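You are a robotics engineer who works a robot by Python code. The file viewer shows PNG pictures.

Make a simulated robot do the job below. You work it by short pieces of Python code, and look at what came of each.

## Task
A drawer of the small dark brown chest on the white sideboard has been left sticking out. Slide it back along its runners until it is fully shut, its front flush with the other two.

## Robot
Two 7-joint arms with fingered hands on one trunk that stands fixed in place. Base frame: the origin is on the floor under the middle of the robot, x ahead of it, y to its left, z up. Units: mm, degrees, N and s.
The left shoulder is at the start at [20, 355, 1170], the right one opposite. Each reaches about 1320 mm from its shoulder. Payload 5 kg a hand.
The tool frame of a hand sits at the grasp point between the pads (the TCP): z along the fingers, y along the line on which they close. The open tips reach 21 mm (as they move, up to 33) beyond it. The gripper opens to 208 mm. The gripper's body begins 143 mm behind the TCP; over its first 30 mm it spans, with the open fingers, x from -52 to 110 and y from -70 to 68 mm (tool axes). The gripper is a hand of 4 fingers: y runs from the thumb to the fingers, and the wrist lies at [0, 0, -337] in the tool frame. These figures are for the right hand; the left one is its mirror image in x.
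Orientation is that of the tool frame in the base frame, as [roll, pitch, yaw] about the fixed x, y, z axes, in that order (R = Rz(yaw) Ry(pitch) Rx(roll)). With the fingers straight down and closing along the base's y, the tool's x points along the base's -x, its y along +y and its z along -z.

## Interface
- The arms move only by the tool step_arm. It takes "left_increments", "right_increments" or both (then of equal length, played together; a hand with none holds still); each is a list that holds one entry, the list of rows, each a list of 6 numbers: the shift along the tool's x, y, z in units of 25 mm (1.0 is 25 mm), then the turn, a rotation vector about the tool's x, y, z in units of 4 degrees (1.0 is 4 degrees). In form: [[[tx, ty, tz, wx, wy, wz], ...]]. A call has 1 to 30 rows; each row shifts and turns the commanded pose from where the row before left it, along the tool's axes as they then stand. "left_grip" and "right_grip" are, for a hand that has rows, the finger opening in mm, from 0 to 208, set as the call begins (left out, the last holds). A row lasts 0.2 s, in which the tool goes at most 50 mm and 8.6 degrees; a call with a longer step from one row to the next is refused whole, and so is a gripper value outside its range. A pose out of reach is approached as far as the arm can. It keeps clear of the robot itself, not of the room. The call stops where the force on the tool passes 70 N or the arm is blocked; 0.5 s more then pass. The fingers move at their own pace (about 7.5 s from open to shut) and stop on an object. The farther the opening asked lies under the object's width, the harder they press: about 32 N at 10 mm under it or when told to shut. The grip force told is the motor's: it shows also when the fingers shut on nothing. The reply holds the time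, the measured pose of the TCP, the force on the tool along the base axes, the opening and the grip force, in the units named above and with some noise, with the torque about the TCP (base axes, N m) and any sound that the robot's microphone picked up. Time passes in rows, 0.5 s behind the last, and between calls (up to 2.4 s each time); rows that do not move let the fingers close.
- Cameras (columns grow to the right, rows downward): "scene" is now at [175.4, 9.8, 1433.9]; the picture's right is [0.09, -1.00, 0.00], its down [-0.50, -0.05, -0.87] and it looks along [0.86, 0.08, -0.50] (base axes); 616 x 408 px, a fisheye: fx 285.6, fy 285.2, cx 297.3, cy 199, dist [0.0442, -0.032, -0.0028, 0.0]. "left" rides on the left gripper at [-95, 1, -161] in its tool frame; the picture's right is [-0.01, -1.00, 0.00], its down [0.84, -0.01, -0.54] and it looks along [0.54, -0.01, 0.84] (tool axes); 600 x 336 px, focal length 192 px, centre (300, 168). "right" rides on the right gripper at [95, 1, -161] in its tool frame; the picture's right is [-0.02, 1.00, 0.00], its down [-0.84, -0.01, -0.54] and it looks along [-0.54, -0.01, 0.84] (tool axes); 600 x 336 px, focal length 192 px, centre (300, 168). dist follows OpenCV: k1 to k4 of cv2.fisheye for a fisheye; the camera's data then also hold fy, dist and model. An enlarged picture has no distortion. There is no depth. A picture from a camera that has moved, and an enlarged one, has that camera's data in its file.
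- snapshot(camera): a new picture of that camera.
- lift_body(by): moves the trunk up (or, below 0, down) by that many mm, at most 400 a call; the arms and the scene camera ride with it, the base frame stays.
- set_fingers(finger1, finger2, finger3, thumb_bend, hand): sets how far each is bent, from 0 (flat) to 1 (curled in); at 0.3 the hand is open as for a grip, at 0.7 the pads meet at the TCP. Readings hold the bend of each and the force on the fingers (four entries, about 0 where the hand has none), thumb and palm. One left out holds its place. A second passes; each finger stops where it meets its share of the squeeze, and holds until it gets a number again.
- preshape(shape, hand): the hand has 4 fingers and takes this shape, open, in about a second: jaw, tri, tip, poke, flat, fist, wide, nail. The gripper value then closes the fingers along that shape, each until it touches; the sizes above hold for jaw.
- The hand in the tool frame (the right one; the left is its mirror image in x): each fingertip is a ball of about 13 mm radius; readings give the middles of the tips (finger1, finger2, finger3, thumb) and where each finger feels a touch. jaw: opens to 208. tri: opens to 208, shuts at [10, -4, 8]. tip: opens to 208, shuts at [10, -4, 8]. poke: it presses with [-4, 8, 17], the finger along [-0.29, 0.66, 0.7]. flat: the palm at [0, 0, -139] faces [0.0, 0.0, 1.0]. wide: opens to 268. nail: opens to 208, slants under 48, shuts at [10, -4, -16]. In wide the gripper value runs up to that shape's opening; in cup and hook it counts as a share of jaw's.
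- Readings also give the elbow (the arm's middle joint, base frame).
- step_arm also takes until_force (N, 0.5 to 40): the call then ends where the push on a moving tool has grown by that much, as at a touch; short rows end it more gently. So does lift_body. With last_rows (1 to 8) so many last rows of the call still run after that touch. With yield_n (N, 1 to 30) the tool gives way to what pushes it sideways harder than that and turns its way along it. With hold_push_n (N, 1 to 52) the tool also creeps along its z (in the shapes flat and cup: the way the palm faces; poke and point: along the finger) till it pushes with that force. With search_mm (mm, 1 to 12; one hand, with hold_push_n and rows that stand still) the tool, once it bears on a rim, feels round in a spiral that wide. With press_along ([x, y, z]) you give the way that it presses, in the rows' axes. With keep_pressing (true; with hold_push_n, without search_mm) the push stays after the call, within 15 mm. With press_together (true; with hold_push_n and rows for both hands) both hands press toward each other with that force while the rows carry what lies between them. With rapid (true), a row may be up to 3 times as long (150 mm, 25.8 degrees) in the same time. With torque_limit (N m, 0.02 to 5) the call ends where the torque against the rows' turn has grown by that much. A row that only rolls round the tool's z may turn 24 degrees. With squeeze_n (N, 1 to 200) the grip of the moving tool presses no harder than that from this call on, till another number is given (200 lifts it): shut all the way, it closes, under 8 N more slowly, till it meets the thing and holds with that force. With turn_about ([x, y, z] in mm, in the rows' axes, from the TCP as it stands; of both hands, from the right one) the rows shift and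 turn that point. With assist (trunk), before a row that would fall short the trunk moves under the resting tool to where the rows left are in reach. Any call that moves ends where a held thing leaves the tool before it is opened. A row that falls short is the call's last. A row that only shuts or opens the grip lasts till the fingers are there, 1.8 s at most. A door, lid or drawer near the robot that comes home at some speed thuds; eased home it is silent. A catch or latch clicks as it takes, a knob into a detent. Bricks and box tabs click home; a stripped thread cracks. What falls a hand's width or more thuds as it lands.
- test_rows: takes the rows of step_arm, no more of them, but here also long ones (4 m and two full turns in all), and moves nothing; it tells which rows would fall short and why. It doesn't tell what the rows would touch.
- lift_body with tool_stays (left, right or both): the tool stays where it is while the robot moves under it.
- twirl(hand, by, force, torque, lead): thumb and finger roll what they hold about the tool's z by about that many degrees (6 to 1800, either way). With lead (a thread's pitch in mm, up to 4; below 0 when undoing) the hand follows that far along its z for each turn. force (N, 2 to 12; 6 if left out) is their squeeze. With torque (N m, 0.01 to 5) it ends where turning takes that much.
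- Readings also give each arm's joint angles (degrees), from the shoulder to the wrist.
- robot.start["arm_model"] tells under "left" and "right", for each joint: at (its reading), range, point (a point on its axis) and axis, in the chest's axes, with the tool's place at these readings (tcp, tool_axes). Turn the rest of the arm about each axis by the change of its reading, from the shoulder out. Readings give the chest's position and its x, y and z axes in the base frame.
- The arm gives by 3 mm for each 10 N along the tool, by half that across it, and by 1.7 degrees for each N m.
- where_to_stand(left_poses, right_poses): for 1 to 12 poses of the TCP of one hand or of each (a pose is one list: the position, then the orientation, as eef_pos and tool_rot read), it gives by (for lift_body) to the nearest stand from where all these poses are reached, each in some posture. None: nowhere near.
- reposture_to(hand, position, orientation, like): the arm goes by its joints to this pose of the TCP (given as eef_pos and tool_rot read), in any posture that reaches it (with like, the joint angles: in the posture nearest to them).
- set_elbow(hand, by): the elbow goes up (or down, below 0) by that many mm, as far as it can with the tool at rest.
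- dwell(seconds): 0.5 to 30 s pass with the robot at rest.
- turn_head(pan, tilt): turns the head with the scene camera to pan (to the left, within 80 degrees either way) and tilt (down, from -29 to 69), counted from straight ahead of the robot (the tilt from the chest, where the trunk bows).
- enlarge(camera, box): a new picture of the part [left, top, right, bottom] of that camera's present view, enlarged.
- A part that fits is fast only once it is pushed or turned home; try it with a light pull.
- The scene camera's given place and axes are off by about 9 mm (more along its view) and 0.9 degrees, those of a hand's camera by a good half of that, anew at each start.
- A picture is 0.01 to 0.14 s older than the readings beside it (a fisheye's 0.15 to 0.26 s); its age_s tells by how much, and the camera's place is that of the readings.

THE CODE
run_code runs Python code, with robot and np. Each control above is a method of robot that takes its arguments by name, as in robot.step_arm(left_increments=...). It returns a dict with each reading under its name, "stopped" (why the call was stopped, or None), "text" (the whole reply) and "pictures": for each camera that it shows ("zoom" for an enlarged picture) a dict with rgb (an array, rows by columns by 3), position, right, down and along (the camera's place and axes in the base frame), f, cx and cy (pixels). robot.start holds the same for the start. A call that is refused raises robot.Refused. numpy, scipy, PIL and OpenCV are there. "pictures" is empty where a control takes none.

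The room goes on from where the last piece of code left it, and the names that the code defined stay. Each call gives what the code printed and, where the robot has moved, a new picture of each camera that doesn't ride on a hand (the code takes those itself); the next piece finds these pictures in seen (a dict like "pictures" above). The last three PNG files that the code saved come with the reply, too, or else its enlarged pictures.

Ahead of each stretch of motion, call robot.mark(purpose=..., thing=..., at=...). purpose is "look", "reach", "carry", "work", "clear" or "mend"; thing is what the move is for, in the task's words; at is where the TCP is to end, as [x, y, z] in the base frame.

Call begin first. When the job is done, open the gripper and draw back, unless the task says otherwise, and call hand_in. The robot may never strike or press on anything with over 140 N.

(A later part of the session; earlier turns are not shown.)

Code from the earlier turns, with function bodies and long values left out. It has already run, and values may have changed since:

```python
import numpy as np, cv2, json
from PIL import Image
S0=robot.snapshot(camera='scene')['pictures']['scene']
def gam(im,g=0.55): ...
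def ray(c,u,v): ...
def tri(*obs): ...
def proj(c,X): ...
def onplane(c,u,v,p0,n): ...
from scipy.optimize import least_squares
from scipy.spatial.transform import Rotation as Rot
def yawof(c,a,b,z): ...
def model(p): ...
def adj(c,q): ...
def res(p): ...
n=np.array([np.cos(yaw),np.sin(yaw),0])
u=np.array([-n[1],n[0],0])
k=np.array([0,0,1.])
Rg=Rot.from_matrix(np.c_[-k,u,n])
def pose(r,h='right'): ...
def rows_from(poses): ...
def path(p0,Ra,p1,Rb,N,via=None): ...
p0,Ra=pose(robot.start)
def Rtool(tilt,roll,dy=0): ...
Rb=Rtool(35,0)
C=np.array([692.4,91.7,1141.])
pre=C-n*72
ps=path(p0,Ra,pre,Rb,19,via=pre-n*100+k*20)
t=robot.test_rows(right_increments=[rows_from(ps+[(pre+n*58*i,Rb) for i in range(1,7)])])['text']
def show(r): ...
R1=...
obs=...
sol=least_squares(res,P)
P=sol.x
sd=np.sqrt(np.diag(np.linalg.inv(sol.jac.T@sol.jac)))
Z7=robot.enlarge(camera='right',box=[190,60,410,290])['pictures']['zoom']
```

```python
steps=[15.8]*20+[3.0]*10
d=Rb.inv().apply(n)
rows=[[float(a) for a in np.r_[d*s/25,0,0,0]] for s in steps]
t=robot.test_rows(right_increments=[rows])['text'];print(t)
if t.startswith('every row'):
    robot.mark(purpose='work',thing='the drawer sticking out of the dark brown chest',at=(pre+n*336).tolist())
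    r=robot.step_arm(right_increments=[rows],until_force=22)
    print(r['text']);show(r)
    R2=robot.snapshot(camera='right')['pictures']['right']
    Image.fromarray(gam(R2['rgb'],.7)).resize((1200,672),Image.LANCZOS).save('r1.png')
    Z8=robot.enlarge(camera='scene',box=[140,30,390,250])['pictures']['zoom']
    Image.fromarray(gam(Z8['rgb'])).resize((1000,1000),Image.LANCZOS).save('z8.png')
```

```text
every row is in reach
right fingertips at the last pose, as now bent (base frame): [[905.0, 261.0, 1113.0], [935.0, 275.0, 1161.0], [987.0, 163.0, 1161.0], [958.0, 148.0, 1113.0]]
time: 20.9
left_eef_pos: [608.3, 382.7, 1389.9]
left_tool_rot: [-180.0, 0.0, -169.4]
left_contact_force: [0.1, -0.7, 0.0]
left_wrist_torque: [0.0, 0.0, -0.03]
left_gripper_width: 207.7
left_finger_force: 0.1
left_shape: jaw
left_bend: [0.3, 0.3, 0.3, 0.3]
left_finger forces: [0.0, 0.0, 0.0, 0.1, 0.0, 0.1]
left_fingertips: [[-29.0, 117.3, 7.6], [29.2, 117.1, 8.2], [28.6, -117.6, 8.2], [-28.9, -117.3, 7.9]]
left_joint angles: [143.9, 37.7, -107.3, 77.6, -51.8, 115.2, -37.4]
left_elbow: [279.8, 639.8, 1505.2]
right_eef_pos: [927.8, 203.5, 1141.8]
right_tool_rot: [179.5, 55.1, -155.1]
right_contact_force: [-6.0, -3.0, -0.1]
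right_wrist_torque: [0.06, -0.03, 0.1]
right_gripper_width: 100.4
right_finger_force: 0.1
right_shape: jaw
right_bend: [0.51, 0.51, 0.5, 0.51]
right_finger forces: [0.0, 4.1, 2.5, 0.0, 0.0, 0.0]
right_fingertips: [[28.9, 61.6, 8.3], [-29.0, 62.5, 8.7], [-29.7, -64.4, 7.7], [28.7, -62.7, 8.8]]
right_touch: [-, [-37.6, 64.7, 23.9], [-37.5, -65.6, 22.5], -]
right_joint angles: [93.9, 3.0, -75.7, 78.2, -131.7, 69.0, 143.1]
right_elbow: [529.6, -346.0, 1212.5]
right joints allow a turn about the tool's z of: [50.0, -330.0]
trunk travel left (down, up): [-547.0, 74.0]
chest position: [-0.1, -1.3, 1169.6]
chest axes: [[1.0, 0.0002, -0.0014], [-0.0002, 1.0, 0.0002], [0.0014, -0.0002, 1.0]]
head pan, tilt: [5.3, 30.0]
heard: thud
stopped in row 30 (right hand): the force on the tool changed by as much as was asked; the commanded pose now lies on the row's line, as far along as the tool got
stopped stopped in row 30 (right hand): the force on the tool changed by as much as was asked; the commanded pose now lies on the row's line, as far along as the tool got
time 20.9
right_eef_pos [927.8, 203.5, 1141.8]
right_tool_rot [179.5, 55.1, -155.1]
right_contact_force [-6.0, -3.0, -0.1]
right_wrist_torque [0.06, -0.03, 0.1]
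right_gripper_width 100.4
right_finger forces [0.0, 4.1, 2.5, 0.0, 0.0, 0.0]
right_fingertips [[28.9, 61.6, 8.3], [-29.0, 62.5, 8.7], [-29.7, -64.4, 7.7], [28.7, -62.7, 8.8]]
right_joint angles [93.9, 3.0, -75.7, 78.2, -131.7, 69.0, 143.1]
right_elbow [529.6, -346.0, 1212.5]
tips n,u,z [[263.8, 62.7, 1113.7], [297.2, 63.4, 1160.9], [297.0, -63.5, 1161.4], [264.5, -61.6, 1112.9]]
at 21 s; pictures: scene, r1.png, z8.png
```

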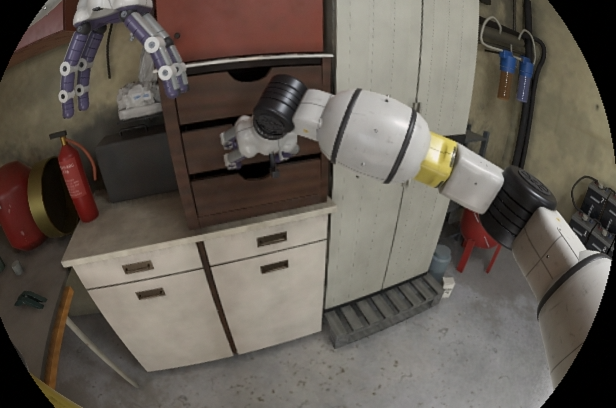

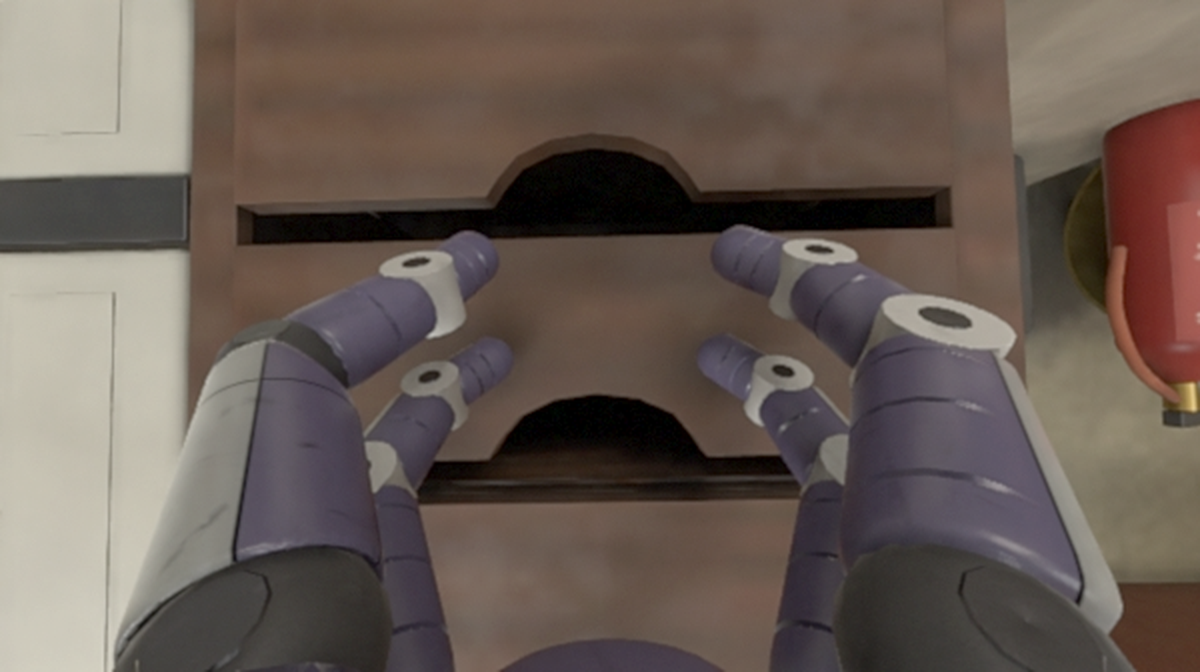

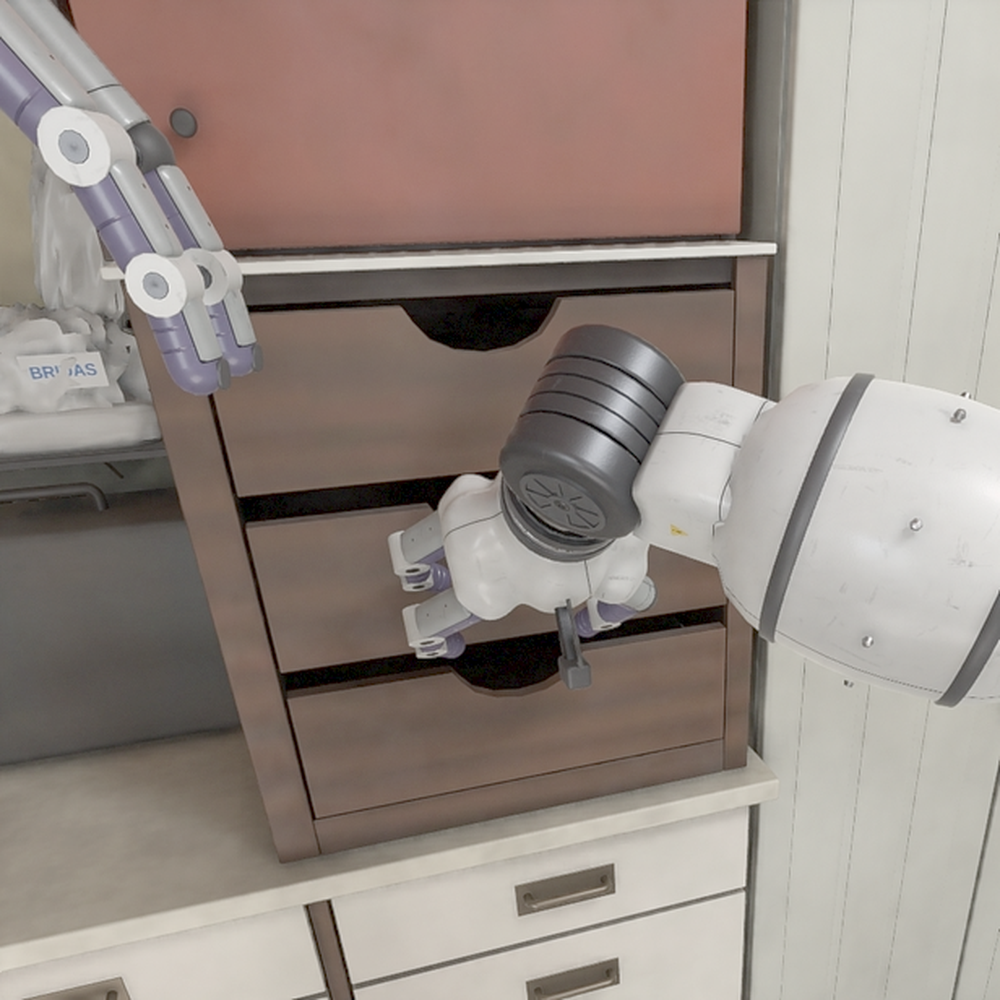

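```python
A=robot.enlarge(camera='right',box=[80,85,180,141])['pictures']['zoom']
B=robot.enlarge(camera='right',box=[420,76,520,132])['pictures']['zoom']
Image.fromarray(gam(np.vstack([A['rgb'],B['rgb']]))).resize((1000,1120),Image.LANCZOS).save('c.png')
Z9=robot.enlarge(camera='scene',box=[150,105,250,205])['pictures']['zoom']
Image.fromarray(gam(Z9['rgb'])).resize((1000,1000),Image.LANCZOS).save('z9.png')
S1=robot.snapshot(camera='scene')['pictures']['scene']
df=np.abs(cv2.GaussianBlur(S1['rgb'],(3,3),0).astype(int)-cv2.GaussianBlur(S0['rgb'],(3,3),0))
Image.fromarray(np.clip(df*4,0,255).astype(np.uint8)).resize((1232,816)).save('df.png')
```

```text
at 21 s; pictures: c.png, z9.png, df.png
```

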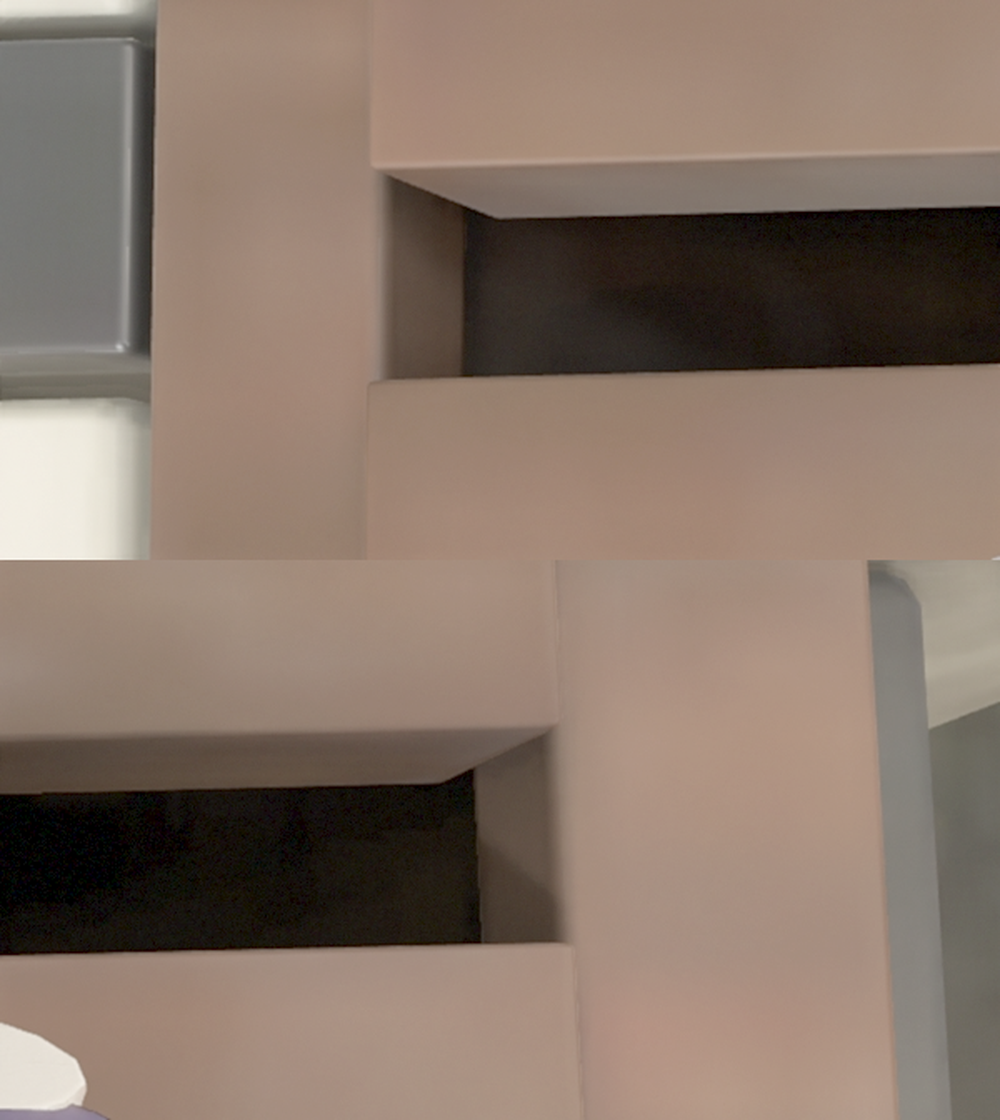

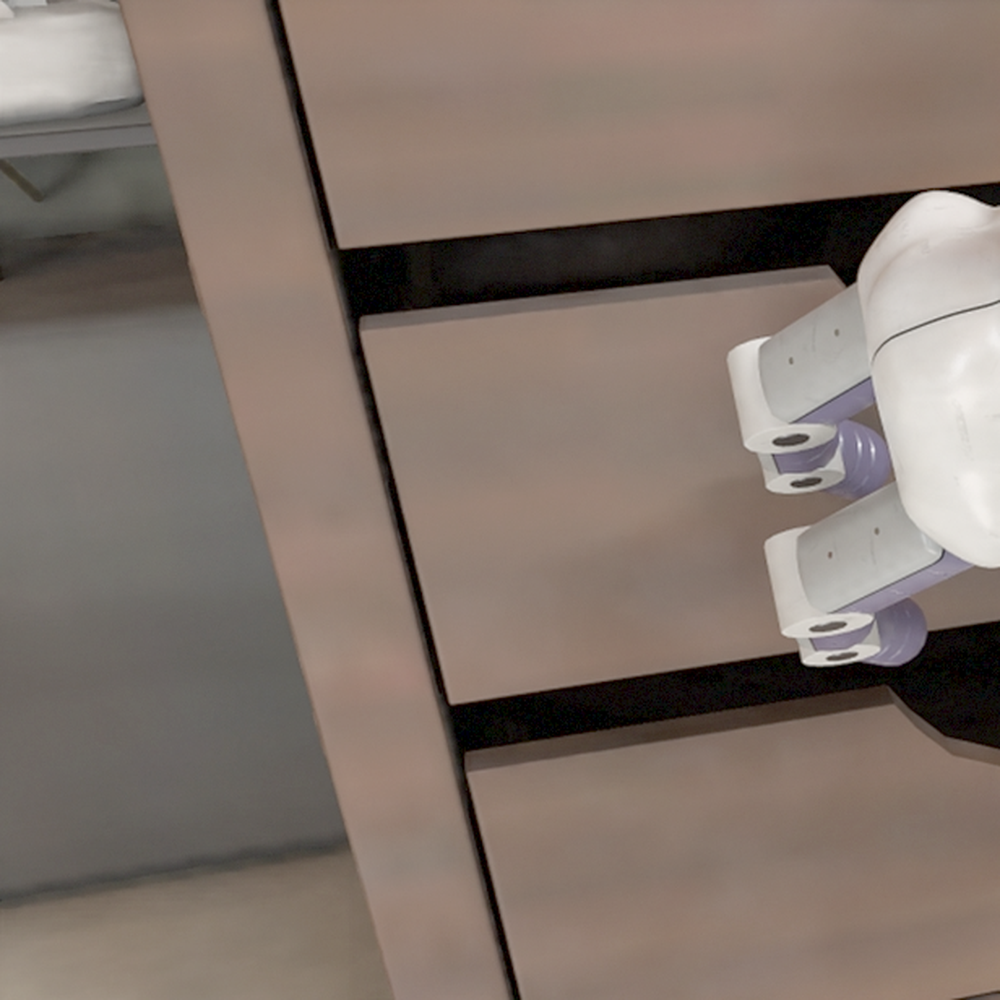

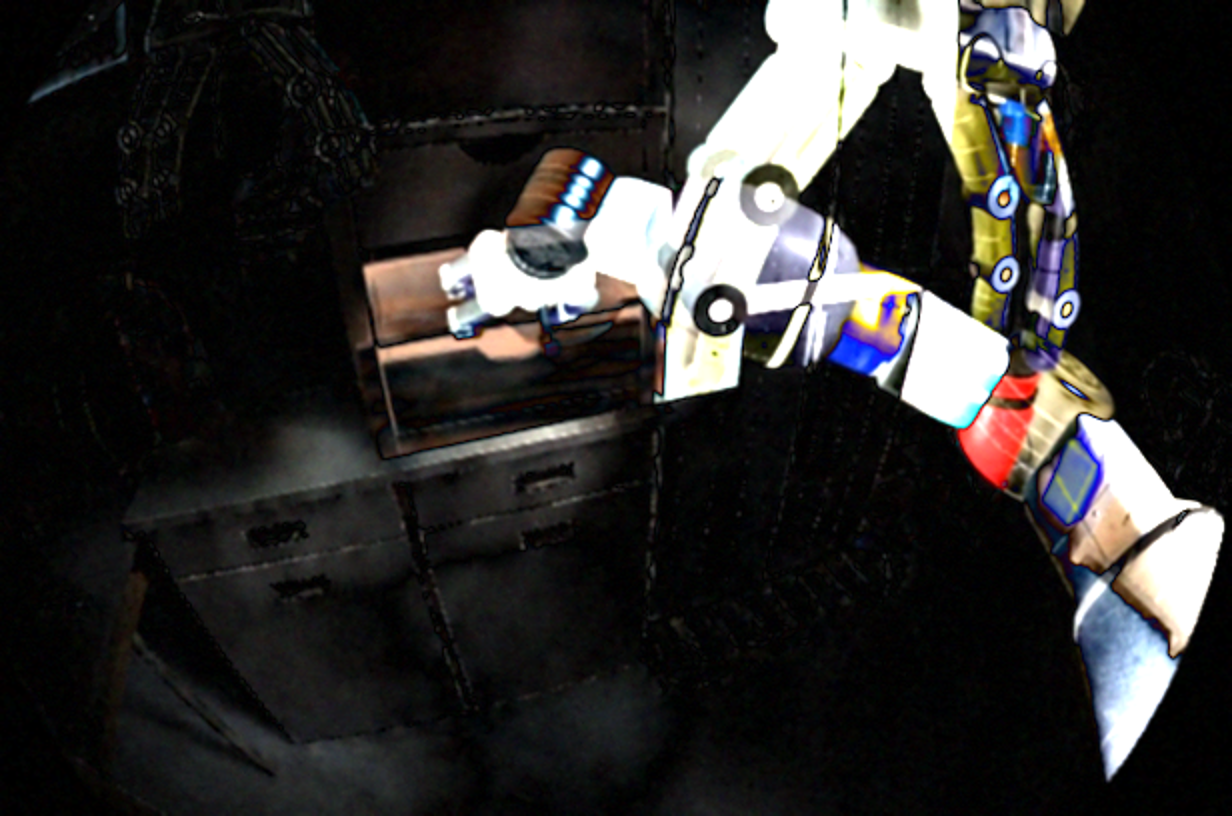

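```python
steps=[8,14,18,22,24,24,24,22,18,14,8,4]
rows=[[float(a) for a in np.r_[-d*s/25,0,0,0]] for s in steps]
p,_=pose(r)
t=robot.test_rows(right_increments=[rows])['text'];print(t)
if t.startswith('every row'):
    robot.mark(purpose='clear',thing='the shut drawer of the dark brown chest',at=(p-n*sum(steps)).tolist())
    r=robot.step_arm(right_increments=[rows],right_grip=208)
    show(r);print([l for l in r['text'].split('\n') if 'heard' in l])
    R3=robot.snapshot(camera='right');print(R3.get('right_gripper_width'));R3=R3['pictures']['right']
    Image.fromarray(gam(R3['rgb'],.7)).resize((1200,672),Image.LANCZOS).save('r1.png')
    Z10=robot.enlarge(camera='scene',box=[150,105,250,205])['pictures']['zoom']
    Image.fromarray(gam(Z10['rgb'])).resize((1000,1000),Image.LANCZOS).save('z9.png')
```

```text
every row is in reach
right fingertips at the last pose, as now bent (base frame): [[712.0, 170.0, 1114.0], [742.0, 186.0, 1161.0], [796.0, 70.0, 1161.0], [766.0, 58.0, 1113.0]]
stopped None
time 23.8
right_eef_pos [747.5, 118.4, 1140.8]
right_tool_rot [179.6, 55.0, -155.1]
right_contact_force [0.1, 0.2, -0.4]
right_wrist_torque [-0.03, -0.01, 0.01]
right_gripper_width 207.4
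right_finger forces [0.0, 0.0, 0.0, 0.1, 0.0, 0.0]
right_fingertips [[29.0, 116.7, 8.2], [-29.3, 117.0, 8.8], [-29.0, -116.8, 8.5], [28.8, -117.3, 8.0]]
right_joint angles [93.3, 15.2, -74.0, 111.0, -132.4, 84.2, 158.0]
right_elbow [518.4, -454.8, 1210.8]
tips n,u,z [[64.3, 117.5, 1112.8], [98.2, 117.6, 1160.2], [97.9, -116.2, 1159.2], [64.3, -116.5, 1112.2]]
[]
None
at 24 s; pictures: scene, r1.png, z9.png
```

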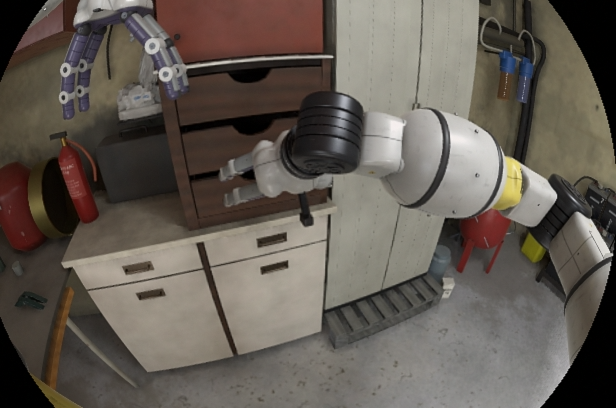

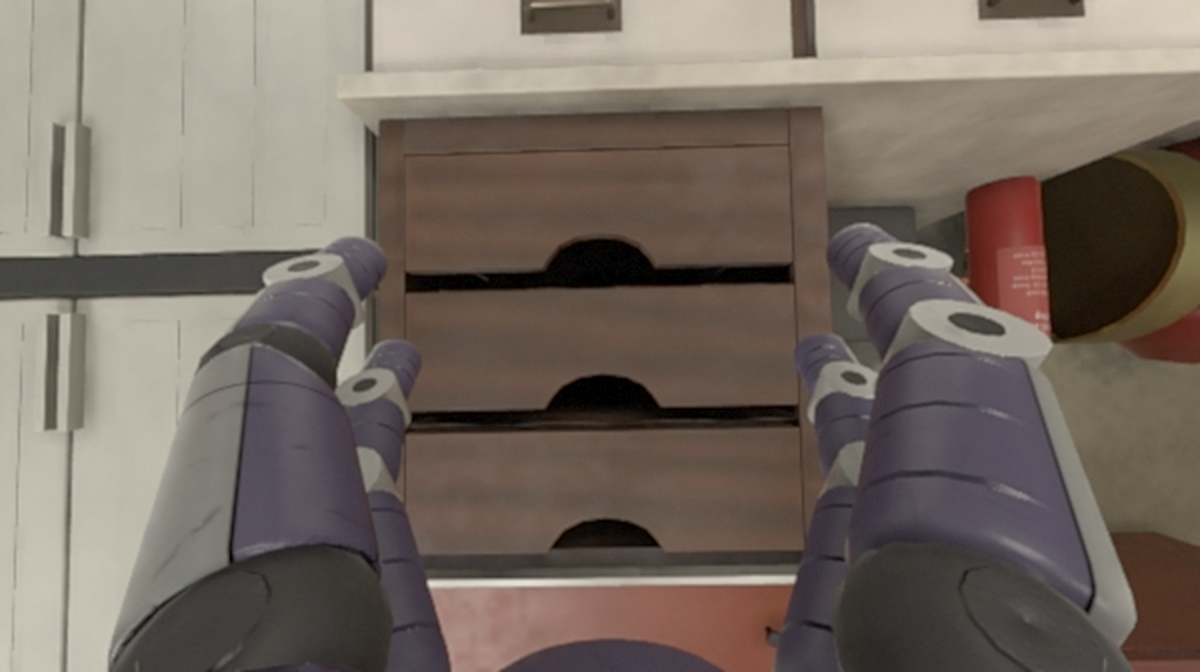

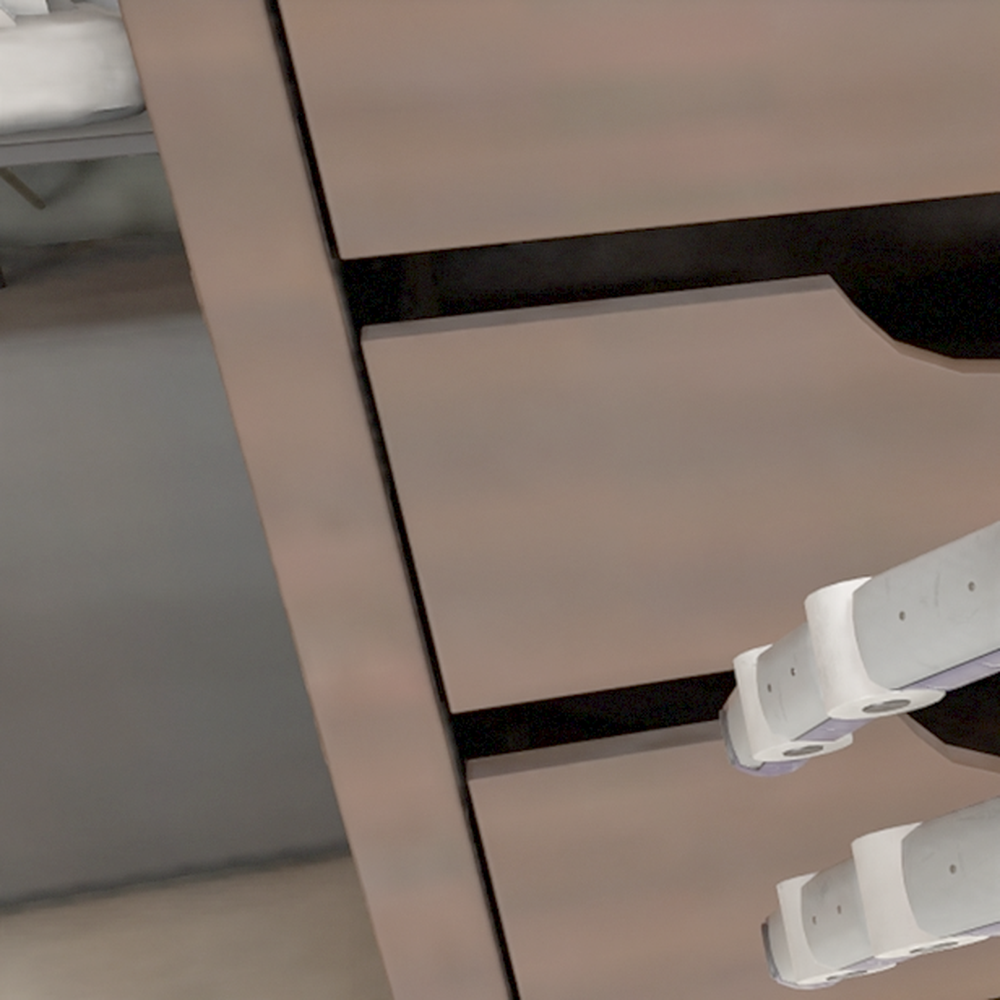

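Request:
hand_in()

```text
Handed in.
```

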